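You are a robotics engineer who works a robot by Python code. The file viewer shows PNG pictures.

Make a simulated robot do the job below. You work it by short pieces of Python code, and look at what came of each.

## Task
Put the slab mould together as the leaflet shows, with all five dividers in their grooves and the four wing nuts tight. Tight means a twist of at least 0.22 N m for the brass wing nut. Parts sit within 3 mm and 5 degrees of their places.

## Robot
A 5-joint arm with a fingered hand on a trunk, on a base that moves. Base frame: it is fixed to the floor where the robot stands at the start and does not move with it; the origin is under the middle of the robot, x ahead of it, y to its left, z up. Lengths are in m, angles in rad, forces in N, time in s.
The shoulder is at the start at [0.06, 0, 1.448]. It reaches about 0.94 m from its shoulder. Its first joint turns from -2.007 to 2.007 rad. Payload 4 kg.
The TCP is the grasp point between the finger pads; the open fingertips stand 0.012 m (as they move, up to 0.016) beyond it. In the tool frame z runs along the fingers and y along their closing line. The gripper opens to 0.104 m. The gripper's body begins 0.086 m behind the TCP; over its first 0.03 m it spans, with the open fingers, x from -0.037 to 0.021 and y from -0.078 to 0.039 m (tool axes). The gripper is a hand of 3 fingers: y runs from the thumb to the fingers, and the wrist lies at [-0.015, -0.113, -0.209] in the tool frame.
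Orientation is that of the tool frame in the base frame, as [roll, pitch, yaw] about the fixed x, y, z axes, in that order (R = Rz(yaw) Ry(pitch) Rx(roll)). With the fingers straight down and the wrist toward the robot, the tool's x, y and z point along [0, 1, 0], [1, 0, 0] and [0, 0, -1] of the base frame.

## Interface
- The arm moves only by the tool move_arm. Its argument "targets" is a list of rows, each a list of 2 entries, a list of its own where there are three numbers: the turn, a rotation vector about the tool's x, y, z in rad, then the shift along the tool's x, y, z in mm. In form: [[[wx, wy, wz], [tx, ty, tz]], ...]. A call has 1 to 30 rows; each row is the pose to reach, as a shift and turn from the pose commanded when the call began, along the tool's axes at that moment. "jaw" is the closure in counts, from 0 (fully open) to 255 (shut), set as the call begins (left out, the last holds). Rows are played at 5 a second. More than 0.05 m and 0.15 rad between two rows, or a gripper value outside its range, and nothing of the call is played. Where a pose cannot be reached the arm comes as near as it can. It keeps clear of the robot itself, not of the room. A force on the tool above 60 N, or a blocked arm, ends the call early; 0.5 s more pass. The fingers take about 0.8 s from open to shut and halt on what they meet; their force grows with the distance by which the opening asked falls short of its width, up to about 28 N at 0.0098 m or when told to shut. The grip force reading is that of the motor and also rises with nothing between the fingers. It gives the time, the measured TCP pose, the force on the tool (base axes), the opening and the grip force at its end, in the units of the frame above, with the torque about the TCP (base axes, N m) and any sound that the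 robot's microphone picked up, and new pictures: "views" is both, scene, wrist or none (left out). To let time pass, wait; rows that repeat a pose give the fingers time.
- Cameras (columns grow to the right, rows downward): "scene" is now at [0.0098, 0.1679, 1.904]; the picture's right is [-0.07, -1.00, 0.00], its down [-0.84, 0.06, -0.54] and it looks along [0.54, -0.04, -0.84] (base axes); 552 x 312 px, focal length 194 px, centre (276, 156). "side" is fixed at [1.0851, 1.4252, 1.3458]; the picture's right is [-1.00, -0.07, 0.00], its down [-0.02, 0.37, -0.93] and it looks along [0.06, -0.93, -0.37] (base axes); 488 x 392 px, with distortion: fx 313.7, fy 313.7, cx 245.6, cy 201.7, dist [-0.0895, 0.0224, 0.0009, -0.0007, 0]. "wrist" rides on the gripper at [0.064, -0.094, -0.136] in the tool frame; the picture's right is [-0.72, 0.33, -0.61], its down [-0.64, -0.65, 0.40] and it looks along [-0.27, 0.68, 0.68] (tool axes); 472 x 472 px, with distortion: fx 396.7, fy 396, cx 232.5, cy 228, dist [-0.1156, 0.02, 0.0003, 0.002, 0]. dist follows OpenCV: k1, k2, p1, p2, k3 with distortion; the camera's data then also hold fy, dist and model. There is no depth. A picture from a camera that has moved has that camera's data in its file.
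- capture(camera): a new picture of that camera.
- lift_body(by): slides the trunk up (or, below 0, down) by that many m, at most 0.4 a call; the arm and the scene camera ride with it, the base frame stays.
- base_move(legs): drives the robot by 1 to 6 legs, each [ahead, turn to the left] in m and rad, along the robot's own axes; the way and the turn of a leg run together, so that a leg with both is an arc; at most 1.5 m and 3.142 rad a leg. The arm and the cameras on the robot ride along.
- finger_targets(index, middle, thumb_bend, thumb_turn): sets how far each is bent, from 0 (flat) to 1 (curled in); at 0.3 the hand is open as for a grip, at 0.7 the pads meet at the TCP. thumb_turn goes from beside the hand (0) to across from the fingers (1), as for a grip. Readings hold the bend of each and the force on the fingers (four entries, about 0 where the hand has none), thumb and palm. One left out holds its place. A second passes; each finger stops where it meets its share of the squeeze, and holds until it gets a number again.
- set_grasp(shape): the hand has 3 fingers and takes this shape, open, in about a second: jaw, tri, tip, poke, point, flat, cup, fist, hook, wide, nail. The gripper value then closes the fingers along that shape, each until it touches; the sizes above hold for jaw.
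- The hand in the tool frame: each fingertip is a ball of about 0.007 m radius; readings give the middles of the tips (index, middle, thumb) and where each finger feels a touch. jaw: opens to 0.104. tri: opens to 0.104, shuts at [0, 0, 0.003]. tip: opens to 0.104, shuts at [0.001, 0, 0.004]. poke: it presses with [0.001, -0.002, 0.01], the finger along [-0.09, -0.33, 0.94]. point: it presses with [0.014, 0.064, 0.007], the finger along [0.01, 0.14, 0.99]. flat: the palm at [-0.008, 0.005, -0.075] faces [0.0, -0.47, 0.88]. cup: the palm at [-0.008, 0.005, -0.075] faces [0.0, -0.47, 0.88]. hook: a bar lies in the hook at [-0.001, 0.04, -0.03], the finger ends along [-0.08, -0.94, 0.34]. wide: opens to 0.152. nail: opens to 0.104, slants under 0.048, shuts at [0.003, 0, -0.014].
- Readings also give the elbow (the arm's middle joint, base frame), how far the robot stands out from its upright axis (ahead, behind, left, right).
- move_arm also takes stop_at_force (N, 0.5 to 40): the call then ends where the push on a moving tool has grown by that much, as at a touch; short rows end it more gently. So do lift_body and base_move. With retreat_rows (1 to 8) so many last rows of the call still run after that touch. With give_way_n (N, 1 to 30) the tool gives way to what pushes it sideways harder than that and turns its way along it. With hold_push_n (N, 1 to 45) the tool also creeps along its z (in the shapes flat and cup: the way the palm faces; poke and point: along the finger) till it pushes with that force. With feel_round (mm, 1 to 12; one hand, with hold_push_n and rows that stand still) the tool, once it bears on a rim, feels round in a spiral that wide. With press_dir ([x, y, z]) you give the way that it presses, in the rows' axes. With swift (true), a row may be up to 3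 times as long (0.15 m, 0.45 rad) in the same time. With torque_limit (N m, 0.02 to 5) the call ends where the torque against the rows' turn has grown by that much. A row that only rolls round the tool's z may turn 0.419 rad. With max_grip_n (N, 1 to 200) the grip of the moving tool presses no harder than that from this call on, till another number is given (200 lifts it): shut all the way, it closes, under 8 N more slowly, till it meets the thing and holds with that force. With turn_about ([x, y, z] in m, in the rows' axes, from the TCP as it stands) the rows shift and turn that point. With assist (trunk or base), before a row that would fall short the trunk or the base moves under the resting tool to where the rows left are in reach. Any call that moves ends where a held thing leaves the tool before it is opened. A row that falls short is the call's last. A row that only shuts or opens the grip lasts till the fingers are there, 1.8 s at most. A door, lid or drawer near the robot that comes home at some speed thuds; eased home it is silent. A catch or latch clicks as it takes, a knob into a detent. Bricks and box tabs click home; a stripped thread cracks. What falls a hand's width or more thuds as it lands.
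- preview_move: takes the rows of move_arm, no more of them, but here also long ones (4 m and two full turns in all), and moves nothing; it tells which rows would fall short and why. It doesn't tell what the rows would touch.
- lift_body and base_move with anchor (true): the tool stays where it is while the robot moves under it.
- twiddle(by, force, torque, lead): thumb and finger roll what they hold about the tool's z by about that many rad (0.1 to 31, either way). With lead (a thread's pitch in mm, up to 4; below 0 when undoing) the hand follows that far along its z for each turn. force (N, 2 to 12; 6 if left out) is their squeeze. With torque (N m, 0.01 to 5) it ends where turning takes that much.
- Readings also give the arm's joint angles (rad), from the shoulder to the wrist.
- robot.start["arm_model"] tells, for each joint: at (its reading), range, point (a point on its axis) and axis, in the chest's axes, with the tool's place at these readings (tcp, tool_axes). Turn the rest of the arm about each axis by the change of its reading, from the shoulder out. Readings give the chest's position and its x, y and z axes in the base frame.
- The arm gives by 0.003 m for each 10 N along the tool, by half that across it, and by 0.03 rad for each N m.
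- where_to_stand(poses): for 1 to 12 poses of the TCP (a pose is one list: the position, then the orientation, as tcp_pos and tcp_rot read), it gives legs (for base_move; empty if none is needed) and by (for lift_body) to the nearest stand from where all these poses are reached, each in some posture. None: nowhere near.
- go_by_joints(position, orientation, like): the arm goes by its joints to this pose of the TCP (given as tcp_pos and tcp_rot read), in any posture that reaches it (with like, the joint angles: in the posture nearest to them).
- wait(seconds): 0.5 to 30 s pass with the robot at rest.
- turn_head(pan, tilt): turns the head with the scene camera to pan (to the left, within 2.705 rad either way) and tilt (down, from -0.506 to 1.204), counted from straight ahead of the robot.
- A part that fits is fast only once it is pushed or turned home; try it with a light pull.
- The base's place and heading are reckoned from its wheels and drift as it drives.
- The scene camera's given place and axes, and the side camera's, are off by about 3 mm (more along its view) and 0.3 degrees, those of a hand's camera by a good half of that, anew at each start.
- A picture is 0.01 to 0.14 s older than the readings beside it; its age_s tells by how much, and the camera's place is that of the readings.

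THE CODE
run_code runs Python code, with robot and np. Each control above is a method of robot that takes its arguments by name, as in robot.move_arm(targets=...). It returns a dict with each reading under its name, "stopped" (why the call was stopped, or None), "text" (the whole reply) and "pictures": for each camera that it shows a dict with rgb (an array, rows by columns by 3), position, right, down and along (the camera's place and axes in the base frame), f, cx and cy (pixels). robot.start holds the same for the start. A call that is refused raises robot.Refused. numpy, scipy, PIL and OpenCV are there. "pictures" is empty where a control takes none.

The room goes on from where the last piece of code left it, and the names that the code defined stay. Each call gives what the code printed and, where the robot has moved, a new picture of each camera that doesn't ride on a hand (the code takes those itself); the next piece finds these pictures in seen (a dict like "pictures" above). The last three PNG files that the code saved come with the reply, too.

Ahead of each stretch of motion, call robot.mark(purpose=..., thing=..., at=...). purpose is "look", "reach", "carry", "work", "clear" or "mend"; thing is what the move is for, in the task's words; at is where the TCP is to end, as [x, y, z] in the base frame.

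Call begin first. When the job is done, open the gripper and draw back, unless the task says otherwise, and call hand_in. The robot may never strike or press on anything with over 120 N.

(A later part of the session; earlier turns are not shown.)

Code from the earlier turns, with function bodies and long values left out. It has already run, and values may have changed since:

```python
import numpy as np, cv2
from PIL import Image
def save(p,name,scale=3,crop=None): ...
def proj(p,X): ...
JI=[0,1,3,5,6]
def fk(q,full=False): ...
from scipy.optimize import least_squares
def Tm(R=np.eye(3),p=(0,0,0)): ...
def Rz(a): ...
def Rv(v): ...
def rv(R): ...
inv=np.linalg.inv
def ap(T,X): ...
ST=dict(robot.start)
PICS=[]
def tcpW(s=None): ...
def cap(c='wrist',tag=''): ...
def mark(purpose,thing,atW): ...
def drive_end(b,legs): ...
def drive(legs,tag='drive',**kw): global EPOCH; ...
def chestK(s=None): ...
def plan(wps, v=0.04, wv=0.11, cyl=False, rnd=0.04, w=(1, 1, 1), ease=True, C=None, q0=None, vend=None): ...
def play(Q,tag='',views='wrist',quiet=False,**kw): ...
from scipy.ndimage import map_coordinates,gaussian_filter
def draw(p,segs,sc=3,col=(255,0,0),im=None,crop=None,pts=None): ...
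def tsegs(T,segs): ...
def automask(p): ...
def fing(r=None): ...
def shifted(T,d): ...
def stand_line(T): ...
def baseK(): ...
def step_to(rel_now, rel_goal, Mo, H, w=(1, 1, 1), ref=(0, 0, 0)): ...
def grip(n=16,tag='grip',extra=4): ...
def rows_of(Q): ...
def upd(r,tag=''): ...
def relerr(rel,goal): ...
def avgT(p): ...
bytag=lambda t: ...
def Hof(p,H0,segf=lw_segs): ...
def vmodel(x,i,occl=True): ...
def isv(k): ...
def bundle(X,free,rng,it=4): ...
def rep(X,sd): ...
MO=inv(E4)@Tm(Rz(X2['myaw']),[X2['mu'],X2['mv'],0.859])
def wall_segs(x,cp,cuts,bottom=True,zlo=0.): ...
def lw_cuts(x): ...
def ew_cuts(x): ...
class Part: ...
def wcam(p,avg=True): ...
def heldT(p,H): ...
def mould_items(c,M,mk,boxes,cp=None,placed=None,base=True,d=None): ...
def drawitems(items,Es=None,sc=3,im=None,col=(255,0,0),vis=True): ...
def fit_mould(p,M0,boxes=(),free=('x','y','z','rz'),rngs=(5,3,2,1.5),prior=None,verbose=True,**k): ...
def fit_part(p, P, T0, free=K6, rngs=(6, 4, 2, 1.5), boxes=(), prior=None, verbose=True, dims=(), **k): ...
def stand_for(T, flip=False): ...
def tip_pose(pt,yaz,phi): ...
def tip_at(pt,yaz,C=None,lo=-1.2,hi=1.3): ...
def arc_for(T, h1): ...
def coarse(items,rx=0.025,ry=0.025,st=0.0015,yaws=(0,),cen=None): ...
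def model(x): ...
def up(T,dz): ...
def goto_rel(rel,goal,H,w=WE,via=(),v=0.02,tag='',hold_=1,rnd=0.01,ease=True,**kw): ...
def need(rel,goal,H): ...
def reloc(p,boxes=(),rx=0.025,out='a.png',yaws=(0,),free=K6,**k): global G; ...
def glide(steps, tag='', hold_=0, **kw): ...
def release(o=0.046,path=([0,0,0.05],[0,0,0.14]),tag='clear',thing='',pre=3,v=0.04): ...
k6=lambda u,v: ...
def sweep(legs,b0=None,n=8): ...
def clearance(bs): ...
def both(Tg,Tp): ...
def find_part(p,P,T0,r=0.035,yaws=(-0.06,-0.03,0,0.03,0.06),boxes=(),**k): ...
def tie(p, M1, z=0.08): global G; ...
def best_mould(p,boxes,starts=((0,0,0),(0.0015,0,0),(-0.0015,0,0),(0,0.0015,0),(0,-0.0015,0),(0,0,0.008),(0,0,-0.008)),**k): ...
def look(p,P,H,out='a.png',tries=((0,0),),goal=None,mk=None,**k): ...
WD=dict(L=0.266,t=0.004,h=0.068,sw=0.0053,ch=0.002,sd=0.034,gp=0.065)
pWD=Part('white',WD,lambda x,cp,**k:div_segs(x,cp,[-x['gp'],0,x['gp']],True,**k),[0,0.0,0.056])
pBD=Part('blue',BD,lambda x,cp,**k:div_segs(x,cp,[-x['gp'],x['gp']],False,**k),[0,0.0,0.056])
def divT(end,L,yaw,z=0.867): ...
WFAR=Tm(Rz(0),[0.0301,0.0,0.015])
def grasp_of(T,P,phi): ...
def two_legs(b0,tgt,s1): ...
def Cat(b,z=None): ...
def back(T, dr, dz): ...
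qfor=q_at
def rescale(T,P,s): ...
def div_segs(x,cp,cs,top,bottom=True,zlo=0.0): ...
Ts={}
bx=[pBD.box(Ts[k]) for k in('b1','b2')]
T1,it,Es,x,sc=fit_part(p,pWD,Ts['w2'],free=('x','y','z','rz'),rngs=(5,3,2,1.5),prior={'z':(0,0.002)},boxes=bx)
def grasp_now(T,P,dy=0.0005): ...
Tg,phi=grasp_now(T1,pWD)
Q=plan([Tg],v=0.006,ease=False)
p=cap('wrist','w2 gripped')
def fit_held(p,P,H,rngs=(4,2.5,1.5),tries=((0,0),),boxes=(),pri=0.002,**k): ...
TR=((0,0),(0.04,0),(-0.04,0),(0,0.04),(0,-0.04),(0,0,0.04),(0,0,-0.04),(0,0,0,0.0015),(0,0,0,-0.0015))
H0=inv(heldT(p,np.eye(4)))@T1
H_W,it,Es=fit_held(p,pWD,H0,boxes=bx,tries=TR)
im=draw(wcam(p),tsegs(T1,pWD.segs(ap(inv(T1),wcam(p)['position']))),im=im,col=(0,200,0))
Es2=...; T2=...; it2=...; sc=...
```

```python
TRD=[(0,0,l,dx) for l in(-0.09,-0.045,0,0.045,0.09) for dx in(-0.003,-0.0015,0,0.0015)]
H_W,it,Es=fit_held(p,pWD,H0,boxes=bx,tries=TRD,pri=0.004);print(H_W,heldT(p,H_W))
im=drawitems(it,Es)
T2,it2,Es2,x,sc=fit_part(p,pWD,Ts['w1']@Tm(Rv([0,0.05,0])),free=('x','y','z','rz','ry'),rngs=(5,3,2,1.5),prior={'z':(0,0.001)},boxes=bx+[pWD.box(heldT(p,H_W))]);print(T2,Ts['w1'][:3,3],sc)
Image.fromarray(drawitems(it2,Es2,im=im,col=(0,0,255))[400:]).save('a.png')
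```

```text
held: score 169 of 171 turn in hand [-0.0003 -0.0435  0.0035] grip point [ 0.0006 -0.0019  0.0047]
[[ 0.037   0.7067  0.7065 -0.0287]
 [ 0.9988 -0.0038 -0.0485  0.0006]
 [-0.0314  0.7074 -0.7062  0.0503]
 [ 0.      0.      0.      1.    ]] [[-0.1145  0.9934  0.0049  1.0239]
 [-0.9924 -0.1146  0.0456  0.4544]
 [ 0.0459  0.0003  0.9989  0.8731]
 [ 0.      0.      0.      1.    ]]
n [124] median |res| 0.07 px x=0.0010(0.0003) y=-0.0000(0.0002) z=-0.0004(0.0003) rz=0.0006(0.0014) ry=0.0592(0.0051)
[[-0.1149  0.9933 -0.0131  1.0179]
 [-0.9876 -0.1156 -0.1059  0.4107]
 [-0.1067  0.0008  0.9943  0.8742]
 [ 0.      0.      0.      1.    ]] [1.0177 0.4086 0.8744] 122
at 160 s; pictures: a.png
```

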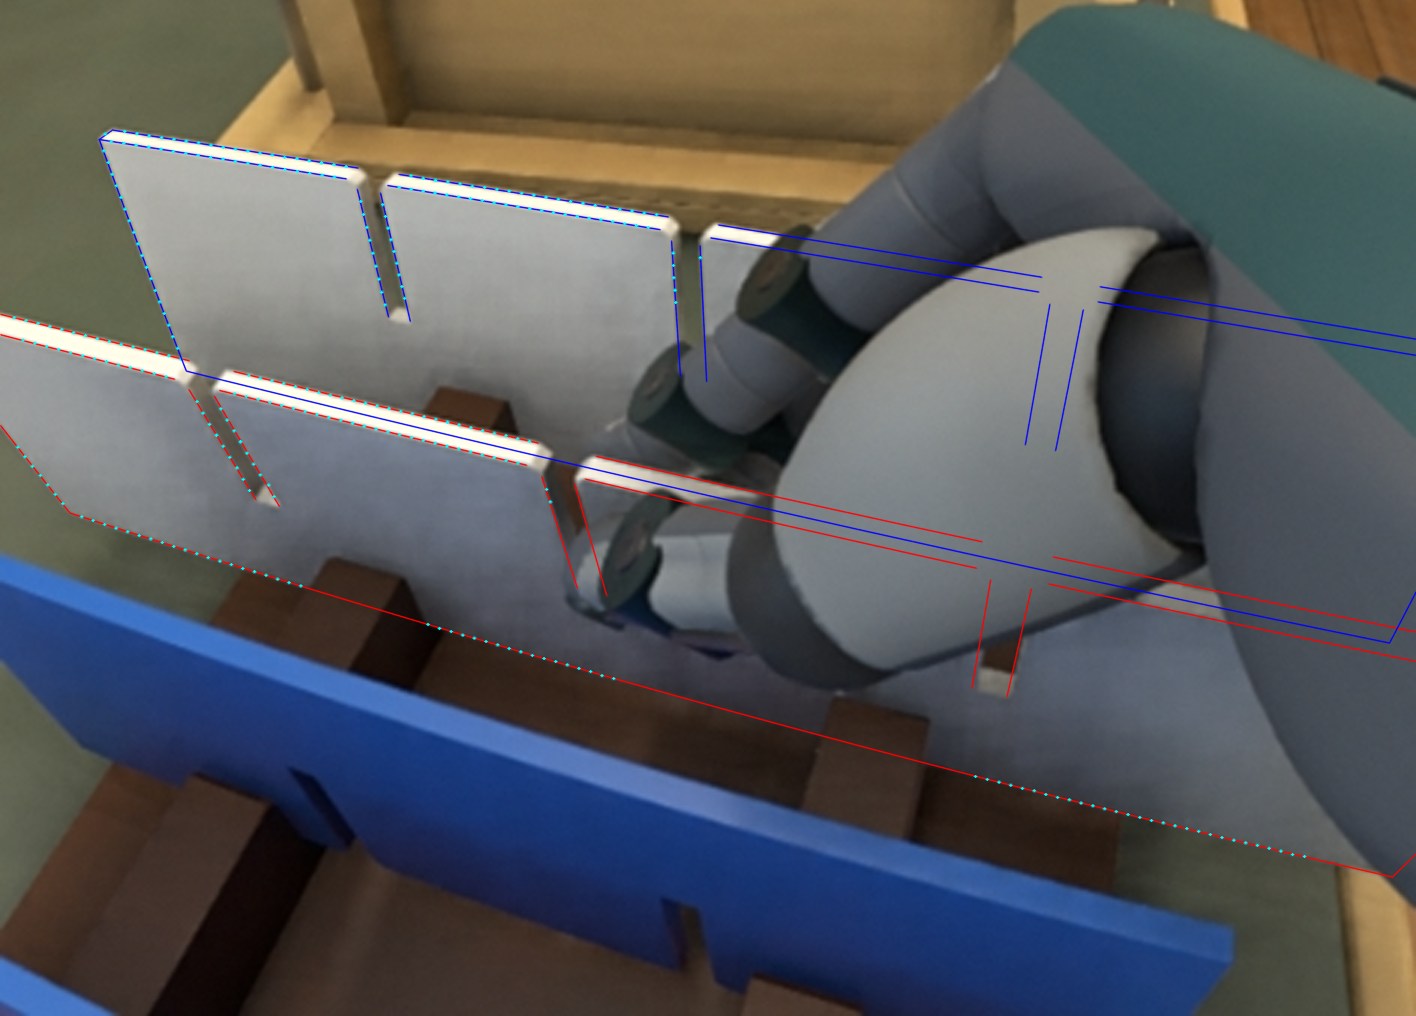

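```python
Ts['w1']=T2
mark('carry','first white divider',(MO@WFAR@inv(H_W))[:3,3])
T=tcpW();Q=plan([shifted(T,[0,0,0.10])],v=0.02)
r=play(Q,'w2 lift');p=PICS[-1];fing()
H_W,it,Es=fit_held(p,pWD,H_W,tries=TR);print(H_W,heldT(p,H_W))
Image.fromarray(drawitems(it,Es)).save('a.png')
```

```text
t 162.5 stop None | tcpW [1.0071 0.4552 1.0286] y [-0.1177 -0.993  -0.0032] z [ 0.7022 -0.0809 -0.7074] | F [ 0.1744  0.14   -0.1   ] M [ 0.0161 -0.0272 -0.02  ] open 0.0003 grip 14.0 | q [-1.091  0.974  1.686 -0.489  1.03 ] base [ 0.5944  1.0458 -2.0293] chest z 1.3038
   >> ['touch: [[0.0079, -0.0006, 0.004], [-0.0104, 0.0015, 0.0041], [0.0008, -0.0037, 0.0027]]', "joints allow a turn about the tool's z of: [0.0, 0.0]"]
bend [0.69, 0.7, 0.7, 1.0] ff [10.0, 5.4, 0.0, 0.0, 15.3, 0.1] tips [[0.0082, 0.0028, 0.0033], [-0.0099, 0.0062, 0.0041], [0.0014, -0.0093, 0.0022]] touch [[0.0079, -0.0006, 0.004], [-0.0104, 0.0015, 0.0041], [0.0008, -0.0037, 0.0027]]
held: score 56 of 57 turn in hand [-0.1223  0.273  -0.0144] grip point [ 0.0009 -0.0012  0.0045]
[[-0.1755  0.6148  0.7689 -0.0327]
 [ 0.9749 -0.0002  0.2227 -0.013 ]
 [ 0.1373  0.7887 -0.5994  0.0453]
 [ 0.      0.      0.      1.    ]] [[-0.1428  0.9853  0.0926  1.0169]
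 [-0.9642 -0.1174 -0.238   0.4675]
 [-0.2238 -0.1234  0.9669  0.9732]
 [ 0.      0.      0.      1.    ]]
at 162 s; pictures: scene, side, a.png
```

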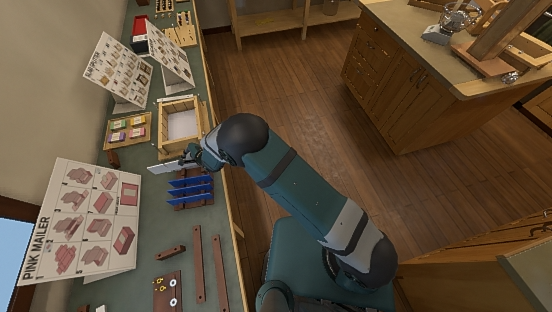

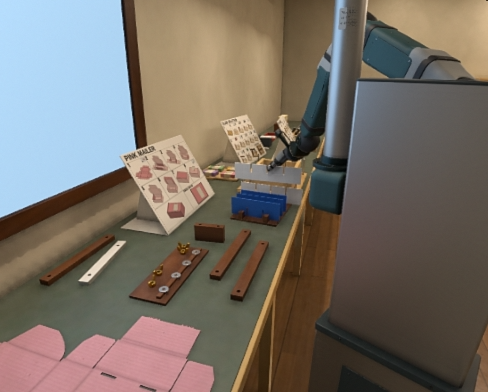

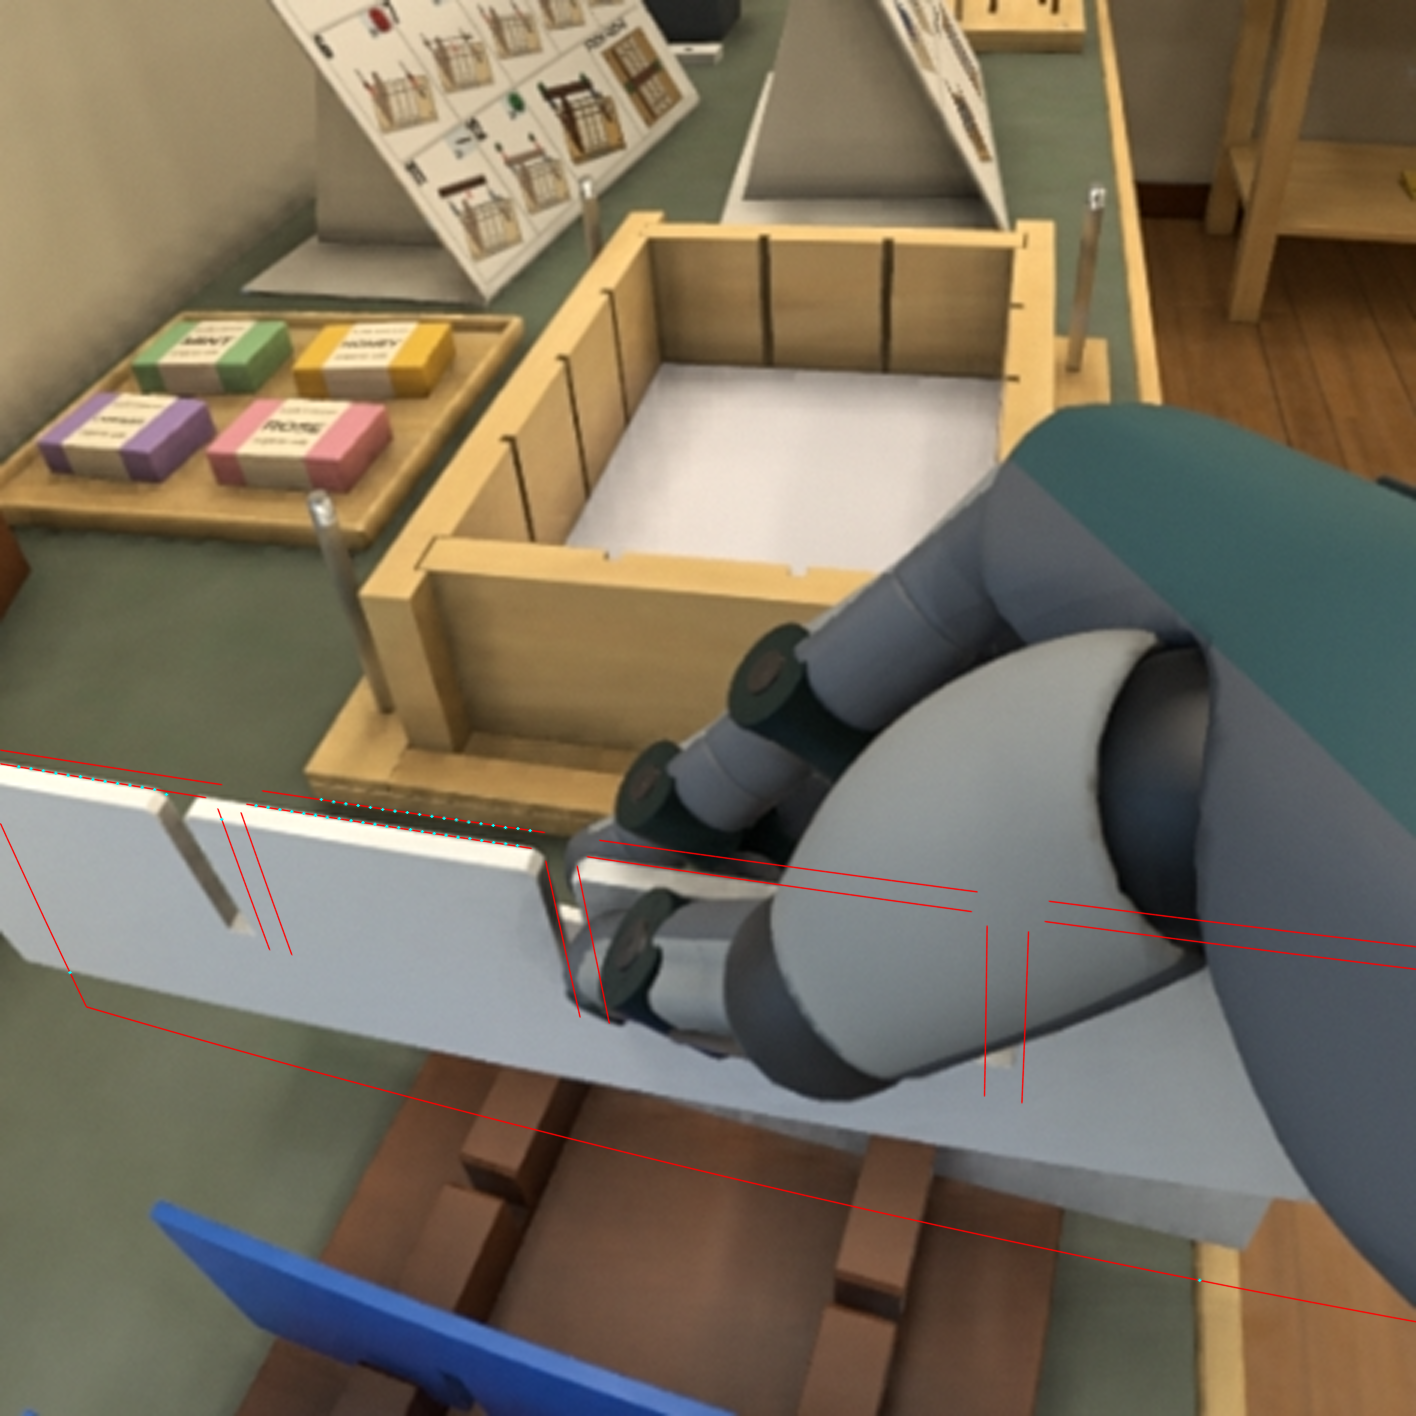

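```python
def seg_samples(S,sp=0.004):
    Xs=[];Ds=[]
    for s in S:
        A,B=np.array(s[0],float),np.array(s[1],float);L=np.linalg.norm(B-A)
        if L<0.003: continue
        n=max(1,int(L/sp));Xs.append(A+((np.arange(n)+.5)/n)[:,None]*(B-A));Ds.append(np.tile((B-A)/L,(n,1)))
    return np.vstack(Xs),np.vstack(Ds)
def search_held(p,P,H,span=(0.2,0.3,0.2),st=0.025,top=8,sig=2.0,shifts=((0,0,0),),**k):
    c=wcam(p);T0=heldT(p,H);mk=automask(p);X,D=seg_samples(P.segs(ap(inv(T0),c['position']),**k));X=X-P.piv
    im=gaussian_filter(c['rgb'].astype(np.float32),(sig,sig,0));gy,gx=np.gradient(im,axis=(0,1));out=[]
    for sh in shifts:
      for a in np.arange(-span[0],span[0]+1e-6,st):
        for l in np.arange(-span[1],span[1]+1e-6,st):
            for y in np.arange(-span[2],span[2]+1e-6,st):
                R=T0[:3,:3]@Rv([a,l,y]);Xw=X@R.T+ap(T0,P.piv+sh);u0=proj(c,Xw);t=proj(c,Xw+D@R.T*1e-3)-u0;t/=np.linalg.norm(t,axis=1)[:,None]
                uv=np.round(u0).astype(int);kk=(uv>=2).all(1)&(uv<470).all(1);u,v=uv[kk].T;t=t[kk];m=~mk[v,u];u,v,t=u[m],v[m],t[m]
                gn=np.linalg.norm(-gx[v,u]*t[:,1:]+gy[v,u]*t[:,:1],axis=1);gt=np.linalg.norm(gx[v,u]*t[:,:1]+gy[v,u]*t[:,1:],axis=1)
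                out.append((np.minimum(np.maximum(gn-3*gt,0),6).sum(),(a,y,l)+tuple(sh)))
    out.sort(key=lambda x:-x[0]);return [o[1] for o in out[:top]]
Hg=inv(heldT(PICS[[i for i,q_ in enumerate(PICS) if q_.get('tag')=='w2 gripped'][0]],np.eye(4)))@Ts['w2']
Hg=Hg@Tm(p=[-0.002,0,0])
tr=search_held(p,pWD,Hg,top=12);print(np.array(tr))
H_W,it,Es=fit_held(p,pWD,Hg,tries=tr,pri=0.004);print(H_W,heldT(p,H_W))
Image.fromarray(drawitems(it,Es)[500:]).save('a.png')
```

```text
[[-0.     0.1   -0.025  0.     0.     0.   ]
 [-0.1    0.05  -0.025  0.     0.     0.   ]
 [-0.025  0.075 -0.025  0.     0.     0.   ]
 [-0.     0.1    0.     0.     0.     0.   ]
 [-0.05   0.075 -0.025  0.     0.     0.   ]
 [-0.05   0.075  0.     0.     0.     0.   ]
 [-0.075  0.05  -0.025  0.     0.     0.   ]
 [-0.025  0.1   -0.025  0.     0.     0.   ]
 [ 0.05   0.125  0.     0.     0.     0.   ]
 [-0.1    0.05   0.     0.     0.     0.   ]
 [ 0.025  0.125 -0.025  0.     0.     0.   ]
 [ 0.05   0.125 -0.025  0.     0.     0.   ]]
held: score 167 of 168 turn in hand [ 0.005  -0.0379  0.0971] grip point [ 0.0017 -0.0028  0.0036]
[[ 0.0991  0.7056  0.7017 -0.0274]
 [ 0.9943 -0.0973 -0.0425 -0.0017]
 [ 0.0385  0.7019 -0.7113  0.0493]
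 [ 0.      0.      0.      1.    ]] [[-0.0216  0.9997 -0.0016  1.0221]
 [-0.999  -0.0216  0.0403  0.4555]
 [ 0.0401  0.0025  0.9993  0.9741]
 [ 0.      0.      0.      1.    ]]
at 162 s; pictures: a.png
```

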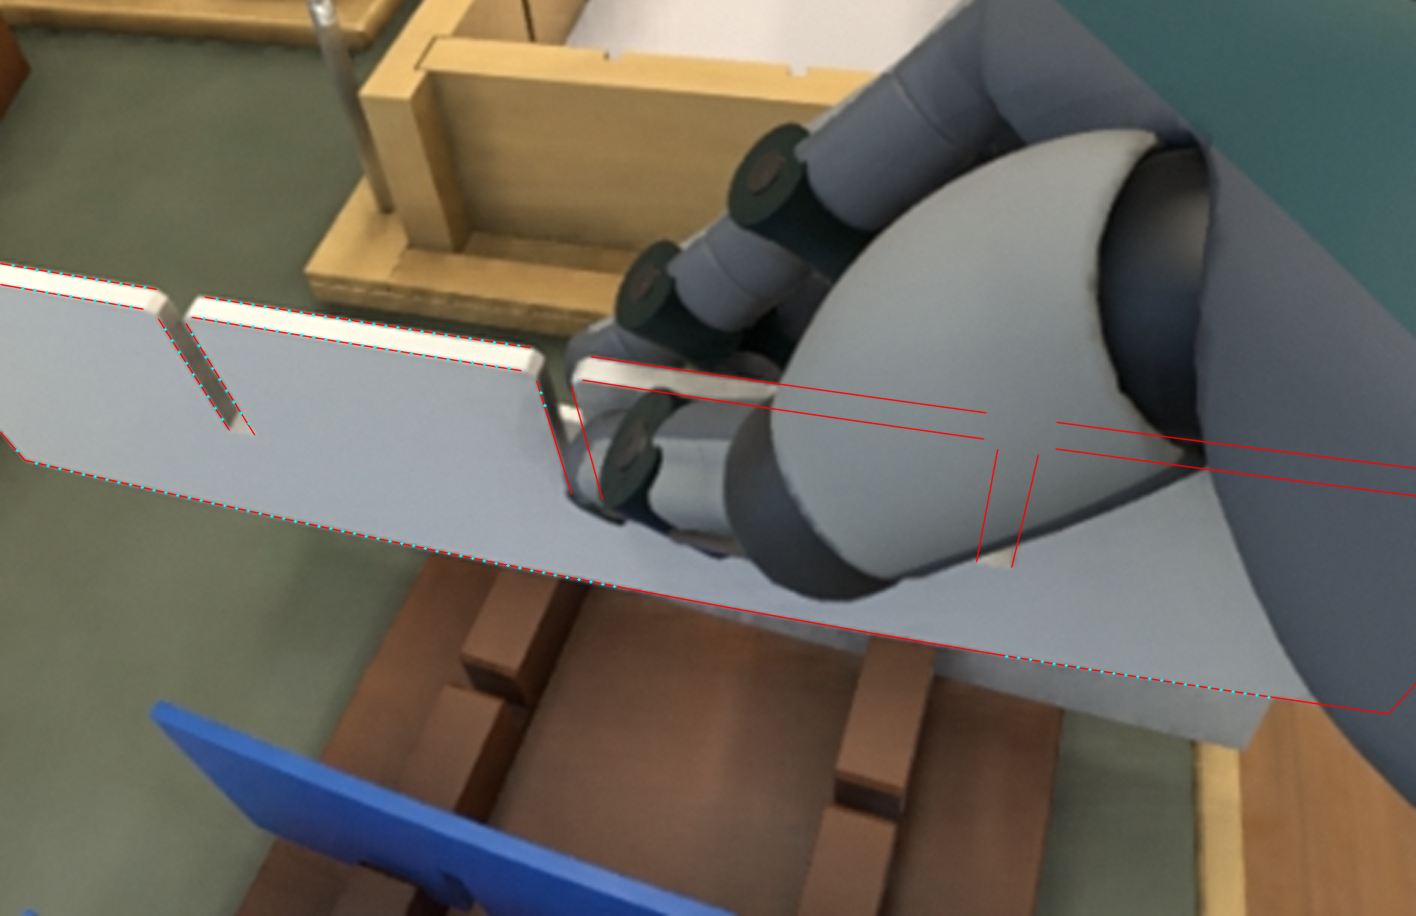

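```python
def arc_to(b0,T,u,h1=None):
    # one arc from b0 that ends at bench distance u with T in the arm's plane; the end heading follows
    w_,d=stand_line(T)
    def f(x):
        e=drive_end(b0,[x]);sh=e[:2]+0.06*np.array([np.cos(e[2]),np.sin(e[2])]);y=w_[:2]-sh;return [y[0]*d[1]-y[1]*d[0],e[0]-u]
    best=None
    for s in(-1,1):
        r=least_squares(f,[s*0.7,0.01],bounds=([-1.5,-2.5],[1.5,2.5]))
        if best is None or r.cost+1e-6*abs(r.x[1])<best.cost+1e-6*abs(best.x[1]): best=r
    return [list(best.x)],drive_end(b0,[best.x])
Tpl=MO@up(WFAR,0.075)@inv(H_W)
for u in(0.53,0.55,0.57):
    legs,be=arc_to(baseK(),Tpl,u);q=qfor(Tpl,Cat(be));print(legs,be,q[JI],clearance(sweep(legs)))
legs,be=arc_to(baseK(),Tpl,0.55)
qh=qfor(back(Tpl,0.06,0.075),Cat(be));print(qh[JI])
print(np.array([ap(Cat(b)@fk(qh)@H_W,[[0,0.133,0],[0,-0.133,0]]).ravel() for b in sweep(legs,n=6)]))
Q=plan([qh],v=0.045,cyl=True);C=chestK();print(len(Q));print(np.array([ap(C@fk(q)@H_W,[[0,0.133,0],[0,-0.133,0]]).ravel() for q in Q[::3]]))
```

```text
[[np.float64(1.3634465367404318), np.float64(0.8149025512419525)]] [ 0.53   -0.2827 -1.2107] [-1.8632  1.0388  1.6199 -0.4523  1.059 ] 0.09152467010402209
[[np.float64(1.3490726872595684), np.float64(0.8442706203249335)]] [ 0.55   -0.2668 -1.1813] [-1.8338  0.9966  1.7315 -0.5217  1.059 ] 0.0741683841400747
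[[np.float64(1.335157865166749), np.float64(0.8743908614403457)]] [ 0.57   -0.251  -1.1512] [-1.8037  0.9594  1.8364 -0.5895  1.059 ] 0.05806640103124841
[-1.8339  0.7169  2.0302 -0.5408  1.059 ]
[[ 1.1966  0.8963  1.024   1.0203  0.6971  1.024 ]
 [ 1.1268  0.7742  1.024   0.9802  0.5522  1.024 ]
 [ 1.0748  0.6434  1.024   0.9607  0.4031  1.024 ]
 [ 1.0417  0.5067  1.024   0.9624  0.2528  1.024 ]
 [ 1.028   0.3667  1.024   0.9852  0.1042  1.024 ]
 [ 1.0342  0.2262  1.024   1.0285 -0.0398  1.024 ]]
15
[[1.1557 0.4523 0.9748 0.8898 0.4578 0.9739]
 [1.213  0.5487 0.9839 0.9487 0.5186 0.9832]
 [1.2666 0.6884 0.9963 1.0122 0.6107 0.9957]
 [1.2914 0.8322 1.0087 1.0554 0.7095 1.0084]
 [1.2886 0.9678 1.0205 1.0773 0.8061 1.0204]]
at 162 s; pictures: none, as the robot has not moved
```

```python
qh=qfor(back(Tpl,0.075,0.075),Cat(be));Q=plan([qh],v=0.045,cyl=True)
r=play(Q,'w2 swing',views=None)
r=drive(legs,'to mould w2')
p=cap('wrist','w2 at mould');fing()
tr=search_held(p,pWD,H_W,span=(0.15,0.1,0.1),top=8)
H_W,it,Es=fit_held(p,pWD,H_W,tries=tr,pri=0.003);print(heldT(p,H_W))
d=reloc(p,boxes=[pWD.box(heldT(p,H_W),0.001)],rx=0.04,yaws=(-0.04,-0.02,0,0.02,0.04))
H_W,M1,rel=look(p,pWD,H_W,goal=up(WFAR,0.071))
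```

```text
t 165.5 stop None | tcpW [1.1607 0.8955 1.077 ] y [ 0.5469 -0.8362 -0.041 ] z [ 0.5719  0.4089 -0.7111] | F [-0.782  -0.1689 -1.6   ] M [-0.0272 -0.0161  0.01  ] open 0.0003 grip 13.9 | q [-1.803  0.707  2.066 -0.567  1.058] base [ 0.5944  1.0458 -2.0293] chest z 1.3038
   >> ['touch: [[0.0079, -0.0007, 0.0039], [-0.0116, 0.0009, 0.0039], [0.0014, -0.0051, 0.0035]]', "out of reach, approached as far as the arm can: row 13 (row 13: the arm would meet the robot's body; short by 0.008 m and 0.017 rad)", "joints allow a turn about the tool's z of: [0.0, 0.0]"]
t 172.1 stop None | tcpW [1.0279 0.0797 1.0779] y [ 0.9865 -0.1584 -0.0424] z [ 0.0816  0.6984 -0.7111] | F [-0.0211  0.0977 -0.3   ] M [ 0.0238 -0.0153 -0.03  ] open 0.0003 grip 13.9 | q [-1.803  0.707  2.063 -0.565  1.058] base [ 0.5341 -0.239  -1.1923] chest z 1.3026
bend [0.69, 0.7, 0.7, 1.0] ff [12.6, 4.5, 0.0, 0.1, 17.1, 0.1] tips [[0.0082, 0.0028, 0.0033], [-0.0099, 0.0062, 0.0041], [0.0023, -0.0095, 0.0042]] touch [[0.0077, -0.0011, 0.0042], [-0.0103, 0.0009, 0.0038], [0.0021, -0.0042, 0.0038]]
held: score 158 of 167 turn in hand [-0.0094  0.0029 -0.0078] grip point [ 0.0022 -0.0026  0.0045]
[[ 0.9976  0.0702  0.0021  1.0272]
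 [-0.0702  0.9974  0.0091  0.0946]
 [-0.0016 -0.0093  0.9999  1.0231]
 [ 0.      0.      0.      1.    ]]
n [81, 38, 0, 42, 47] median |res| 0.15 px x=0.0001(0.0001) y=0.0002(0.0000) z=0.0023(0.0001) rx=0.0087(0.0009) ry=0.0005(0.0014) rz=-0.0013(0.0007)
drift [-0.009   0.0188  0.0023] [0.0087 0.0005 0.0187]
held: score 156 of 166 turn in hand [-0.0001  0.0007 -0.0001] grip point [ 0.0022 -0.0025  0.0048]
mould: n [81, 38, 0, 43, 47] score 171 med 0.14 moved [0.     0.0007 0.0022] [0.0103 0.0001 0.0003]
ends [-0.0039  0.0801  0.1597 -0.0221 -0.1858  0.1649] err [-0.0431 -0.0528  0.0763] [-0.0197  0.0021 -0.0682]
at 172 s; pictures: scene, side, a.png
```

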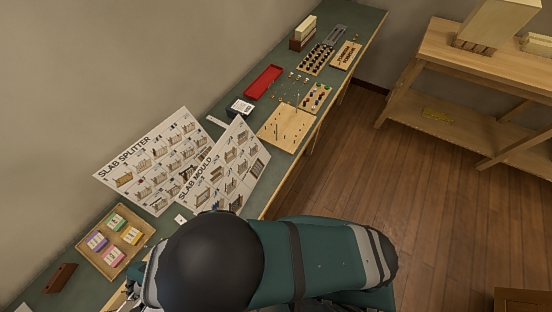

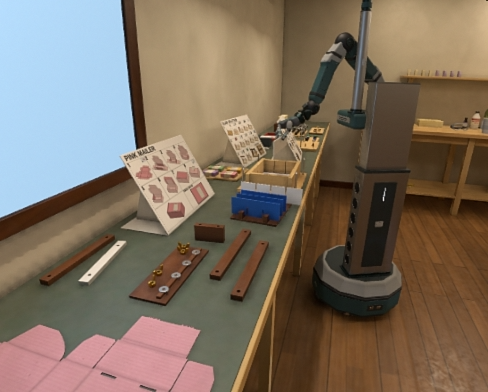

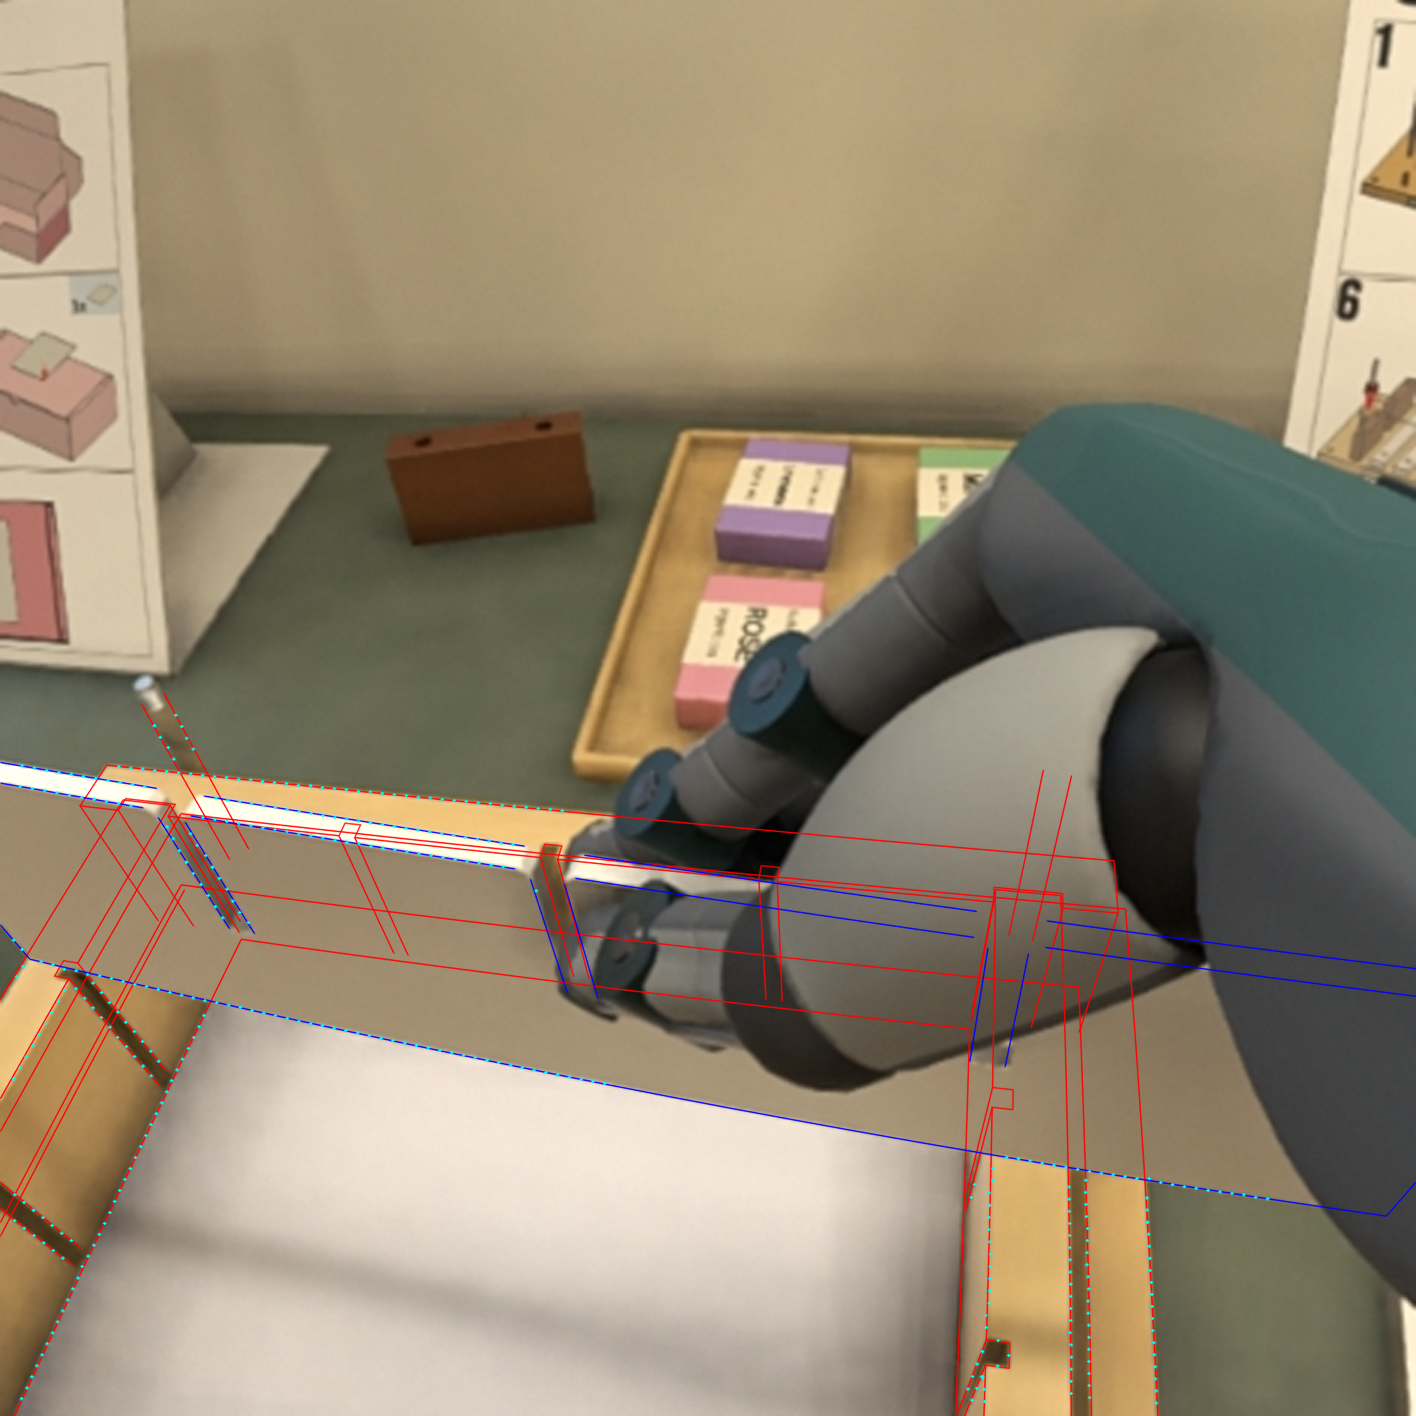

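```python
WDW=(0.4,0.6,3)
goal=up(WFAR,0.078)
Tn=need(rel,goal,H_W);print(baseK(),stand_for(Tn)[:2])
qg,e,er=step_to(rel,goal,MO,H_W,WDW);print(qg[JI],e,er)
def prev(qs):
    Q=[np.array(ST['joint angles'])]+list(qs);r=robot.preview_move(targets=rows_of(Q));print(r['text']);return r
q2_=step_to(rel,WFAR,MO,H_W,WDW)[0]
r=prev([qg,q2_])
for h1 in(-1.15,-1.1,-1.05):
    lg,Cn=arc_for(Tn,h1);print(lg,qfor(Tn,Cn)[JI],clearance(sweep(lg)))
```

```text
[ 0.5377 -0.2485 -1.2107] (np.float64(0.036573421694599866), np.float64(0.4898432281145302))
[-1.8351  0.9768  1.7346 -0.4975  1.    ] [-0.  0.  0.] [-0.0619 -0.0196 -0.0016]
every row is in reach
fingertips at the last pose, as now bent (base frame): [[1.071, -0.108, 0.933], [1.07, -0.121, 0.921], [1.058, -0.108, 0.93]]
[[0.03519578058308315, np.float64(0.060650304844767966)]] [-1.8209  0.9975  1.7212 -0.5278  1.0754] 0.07005264097024455
[[0.034276057299031715, np.float64(0.11065030484476779)]] [-1.7709  0.9916  1.7371 -0.5379  1.0754] 0.06961427005037425
[[0.03354714858789176, np.float64(0.1606503048447676)]] [-1.7209  0.9859  1.7527 -0.5478  1.0754] 0.06986962998740634
at 172 s; pictures: scene, side
```

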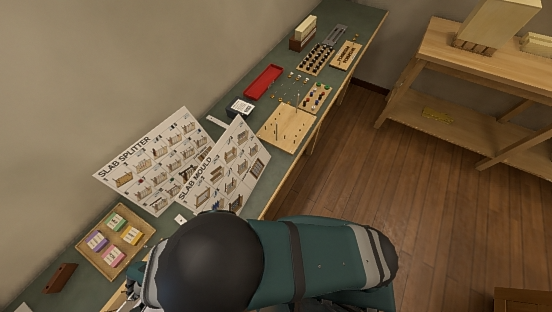

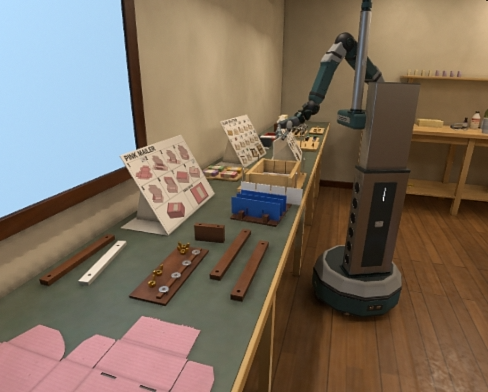

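```python
lg,Cn=arc_for(Tn,-1.11)
r=drive(lg,'trim w2')
p=cap('wrist','w2 trim')
d=reloc(p,boxes=[pWD.box(heldT(p,H_W),0.001)],rx=0.012,yaws=(-0.02,-0.01,0,0.01,0.02))
H_W,M1,rel=look(p,pWD,H_W,goal=up(WFAR,0.071),tries=TR)
Tn=need(rel,goal,H_W);print(baseK(),stand_for(Tn)[:2])
qg,e,er=step_to(rel,goal,MO,H_W,WDW);print(qg[JI],e,er)
```

```text
t 173.1 stop None | tcpW [1.0141 0.0783 1.0768] y [ 0.9961 -0.0796 -0.0389] z [ 0.0284  0.7024 -0.7113] | F [-0.2366 -0.3521 -1.4   ] M [-0.0117  0.0079 -0.03  ] open 0.0003 grip 14.4 | q [-1.805  0.709  2.063 -0.565  1.058] base [ 0.5508 -0.2795 -1.1123] chest z 1.3032
n [67, 70, 39, 54, 48] median |res| 0.19 px x=0.0005(0.0001) y=-0.0001(0.0000) z=0.0021(0.0001) rx=0.0083(0.0009) ry=-0.0042(0.0010) rz=0.0097(0.0008)
drift [-0.0011  0.0012  0.0021] [ 0.0083 -0.0042 -0.0003]
held: score 153 of 163 turn in hand [-0.0001  0.002  -0.0003] grip point [ 0.0022 -0.0022  0.0054]
mould: n [69, 71, 36, 55, 48] score 196 med 0.18 moved [0.0005 0.0007 0.0019] [ 0.0101 -0.0056  0.0008]
ends [-0.0374  0.0969  0.1587 -0.0295 -0.1694  0.1641] err [-0.0636 -0.0362  0.0754] [-0.0202  0.0074  0.0297]
[ 0.5513 -0.2792 -1.1146] (np.float64(-0.0005688588661234738), np.float64(0.47936418766986455))
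[-1.7841  0.9917  1.7419 -0.5454  1.073 ] [ 0. -0. -0.] [0.0012 0.0004 0.    ]
at 173 s; pictures: scene, side, a.png
```

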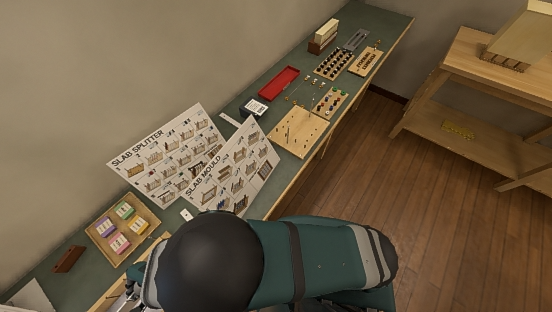

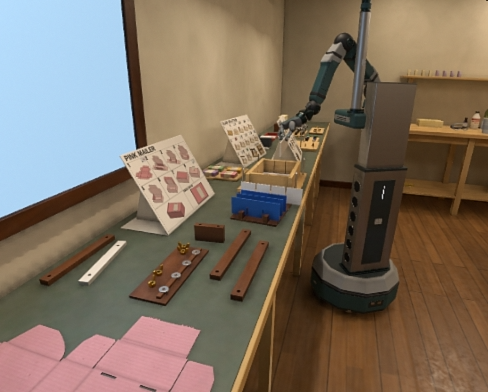

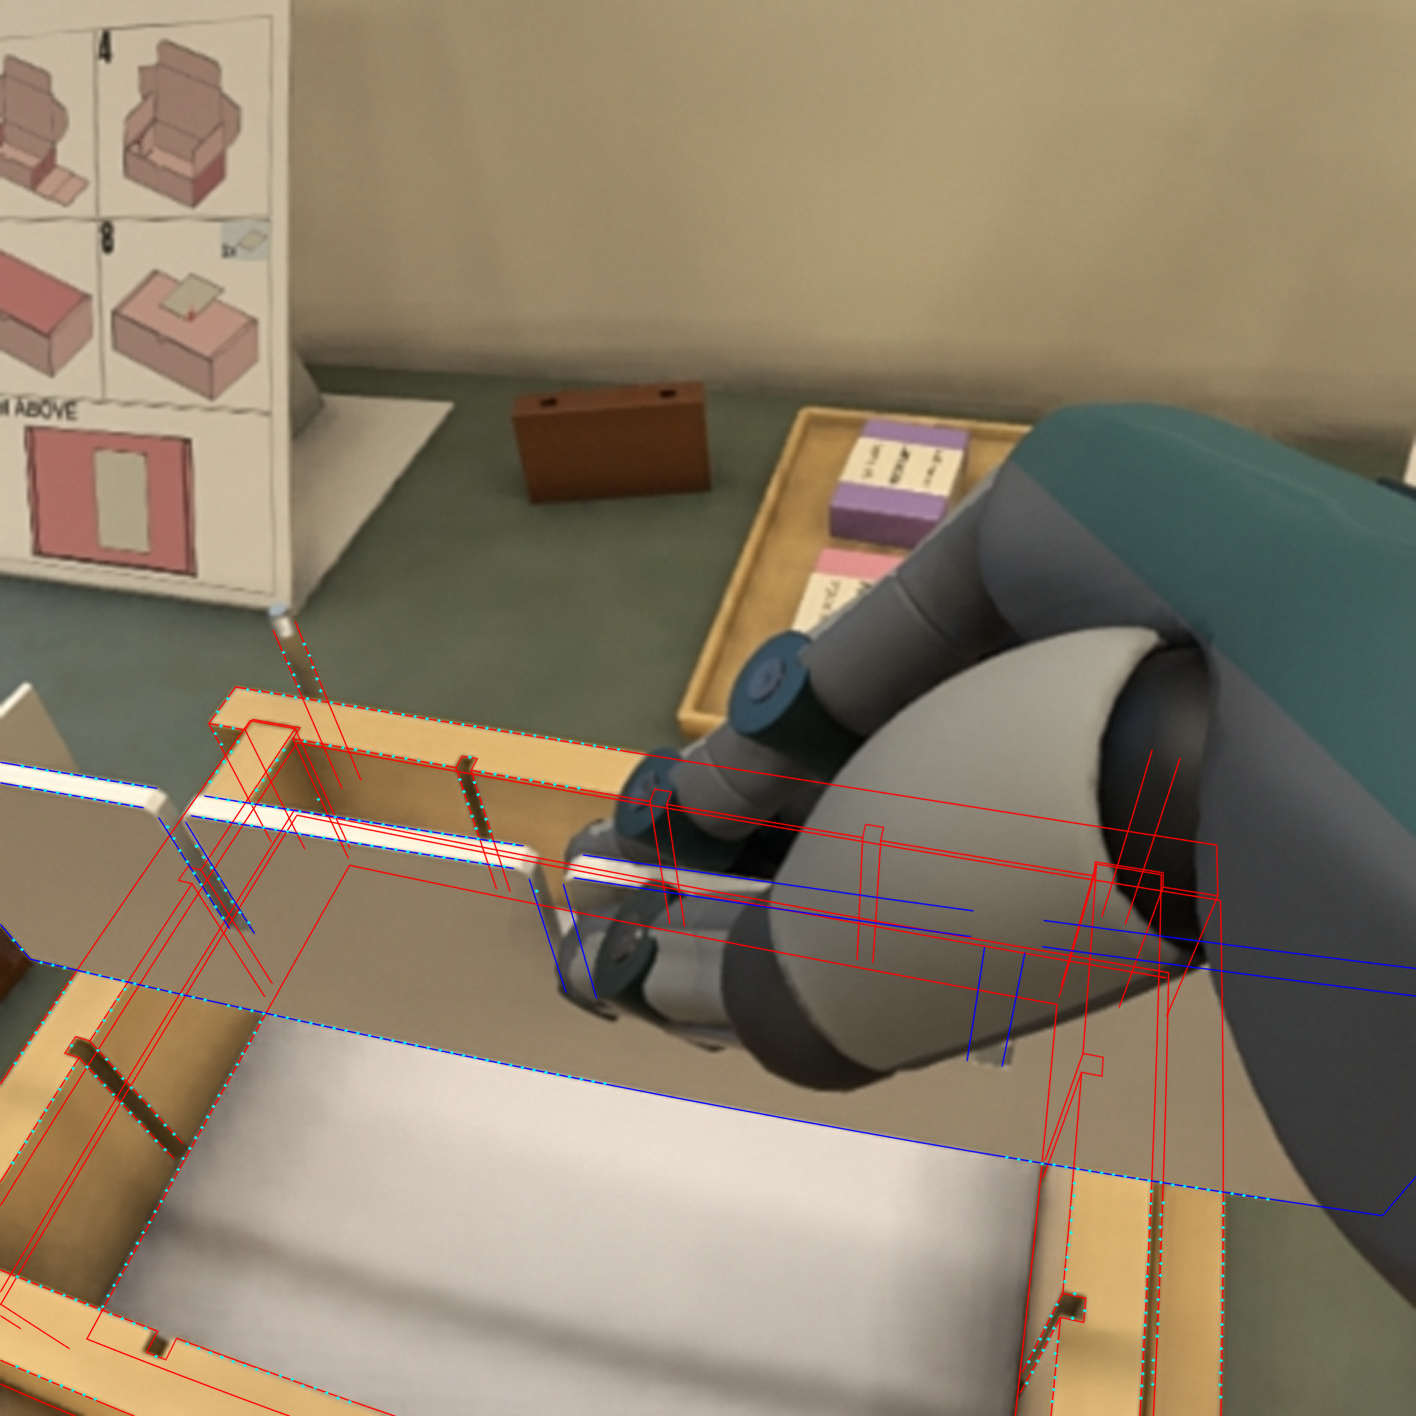

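```python
automask0=automask
SHUT=np.array([(1416,490),(1300,450),(1150,400),(1060,403),(1000,456),(896,556),(798,620),(741,646),(724,712),(677,741),(621,771),(608,816),(566,838),(564,858),(600,850),(780,872),(770,900),(660,880),(600,912),(565,940),(557,980),(575,1005),(615,1024),(630,1017),(715,1054),(745,1052),(790,1087),(850,1094),(895,1078),(1000,1048),(1100,1012),(1205,967),(1235,1062),(1280,1152),(1350,1242),(1416,1307)])/3.
def automask(p):
    if p['st']['opening']>0.008: return automask0(p)
    m=np.zeros((472,472),np.uint8);cv2.fillPoly(m,[np.round(SHUT).astype(np.int32)],1)
    return cv2.dilate(m,np.ones((3,3),np.uint8))>0
def div_segs(x,cp,cs,top,bottom=True,zlo=0.0):
    a,b,h=x['L']/2,x['t']/2,x['h'];w_=x['sw']/2;ch=x['ch'];sd=x['sd'];S=[];sx=1 if cp[0]>0 else -1
    def e(y0,z0,y1,z1,sides=(1,)):
        for s in sides: S.append(([s*sx*b,y0,z0],[s*sx*b,y1,z1]))
    cuts=[-a]+[v for c in cs for v in (c-w_-ch,c+w_+ch)]+[a];pieces=[(cuts[i],cuts[i+1]) for i in range(0,len(cuts),2)]
    for y0,y1 in (pieces if top else [(-a,a)]): e(y0,h,y1,h,(1,-1))
    if bottom:
        for y0,y1 in ([(-a,a)] if top else pieces): e(y0,0,y1,0)
    for s in(-1,1):
        e(s*a,zlo,s*a,h,(1,-1) if s*cp[1]>0.14 else (1,));S.append(([-b,s*a,h],[b,s*a,h]))
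    for c in cs:
        for s in(-1,1):
            if top: e(c+s*w_,h-sd,c+s*w_,h-ch)
            else: e(c+s*w_,max(ch,zlo),c+s*w_,sd)
        if top: e(c-w_,h-sd,c+w_,h-sd)
    return S
for pp in [q_ for q_ in PICS if q_.get('tag') in('w2 lift','w2 at mould','w2 trim') and q_['cam']=='wrist']:
    H2,it,Es=fit_held(pp,pWD,H_W,tries=((0,0),(0,0,0,-0.001,0,0.001)),pri=0.005)
    T1,it,Es,x,sc=fit_part(pp,pWD,heldT(pp,H2),rngs=(2,1.5),dims=('L','h','sd','sw','t'))
im=drawitems(it,Es,sc=6);Image.fromarray(im[1450:2550,:2200]).save('a.png');save(pp,'b.png',6,(0,240,370,425))
```

```text
held: score 220 of 231 turn in hand [ 0.0118 -0.0064  0.0091] grip point [ 0.0016 -0.0029  0.0034]
n [233] median |res| 0.06 px x=-0.0003(0.0002) y=-0.0002(0.0002) z=-0.0000(0.0012) rx=-0.0013(0.0031) ry=-0.0044(0.0095) rz=-0.0006(0.0015) L=0.2661(0.0022) h=0.0656(0.0013) sd=0.0342(0.0006) sw=0.0054(0.0001) t=0.0041(0.0001)
held: score 212 of 230 turn in hand [-0.0006 -0.0043 -0.    ] grip point [ 0.0022 -0.0029  0.0039]
n [230] median |res| 0.07 px x=-0.0002(0.0002) y=-0.0001(0.0002) z=0.0004(0.0013) rx=-0.0006(0.0034) ry=0.0007(0.0111) rz=-0.0003(0.0017) L=0.2659(0.0021) h=0.0649(0.0015) sd=0.0331(0.0007) sw=0.0051(0.0002) t=0.0041(0.0001)
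held: score 214 of 231 turn in hand [-0.0002 -0.0043 -0.0001] grip point [ 0.0022 -0.0028  0.0039]
n [229] median |res| 0.06 px x=-0.0005(0.0002) y=-0.0002(0.0002) z=0.0011(0.0014) rx=-0.0022(0.0033) ry=0.0014(0.0127) rz=-0.0012(0.0017) L=0.2656(0.0022) h=0.0646(0.0016) sd=0.0332(0.0008) sw=0.0049(0.0002) t=0.0041(0.0001)
at 173 s; pictures: none, as the robot has not moved
```

```python
WD.update(L=0.266,sw=0.0052,t=0.0041)
H_W,M1,rel=look(p,pWD,H2,goal=up(WFAR,0.071),out='c.png',pri=0.005)
r=goto_rel(rel,up(WFAR,0.078),H_W,w=WDW,via=[up(WFAR,0.105)],v=0.025,rnd=0.02,tag='w2 over')
p=PICS[-1]
H_W,M1,rel=look(p,pWD,H_W,goal=up(WFAR,0.071),pri=0.005)
import os
if os.path.exists('c.png'): os.remove('c.png')
```

```text
held: score 210 of 232 turn in hand [-0.0008 -0.0007 -0.0004] grip point [ 0.0024 -0.0031  0.0035]
mould: n [69, 75, 36, 55, 48] score 199 med 0.17 moved [0.0005 0.0008 0.0019] [ 0.01   -0.0057  0.0003]
ends [-0.0381  0.0955  0.1602 -0.0303 -0.1703  0.1657] err [-0.0643 -0.0374  0.077 ] [-0.021   0.0024  0.029 ]
left over [-0.0026 -0.001  -0.0001]
t 175.1 stop None | tcpW [1.0815 0.112  1.0065] y [ 0.9938 -0.1062 -0.0326] z [ 0.0533  0.7133 -0.6988] | F [-0.3926 -0.0767 -0.6   ] M [-0.0021 -0.0412 -0.01  ] open 0.0003 grip 13.9 | q [-1.782  0.997  1.735 -0.545  1.066] base [ 0.5519 -0.2796 -1.111 ] chest z 1.3027
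   >> ['touch: [[0.0078, -0.0011, 0.004], [-0.0112, 0.0009, 0.004], [0.0023, -0.0036, 0.0047]]', "joints allow a turn about the tool's z of: [0.0, 0.0]"]
held: score 210 of 227 turn in hand [-0.002   0.0022  0.0007] grip point [ 0.0025 -0.0031  0.0036]
mould: n [55, 82, 0, 37, 35] score 172 med 0.14 moved [-0.      0.0009  0.003 ] [ 0.0057  0.0033 -0.0014]
ends [ 0.03    0.1316  0.0906  0.031  -0.1344  0.091 ] err [ 0.0004 -0.0014  0.0048] [-0.0016 -0.0114  0.004 ]
at 175 s; pictures: scene, side, a.png
```

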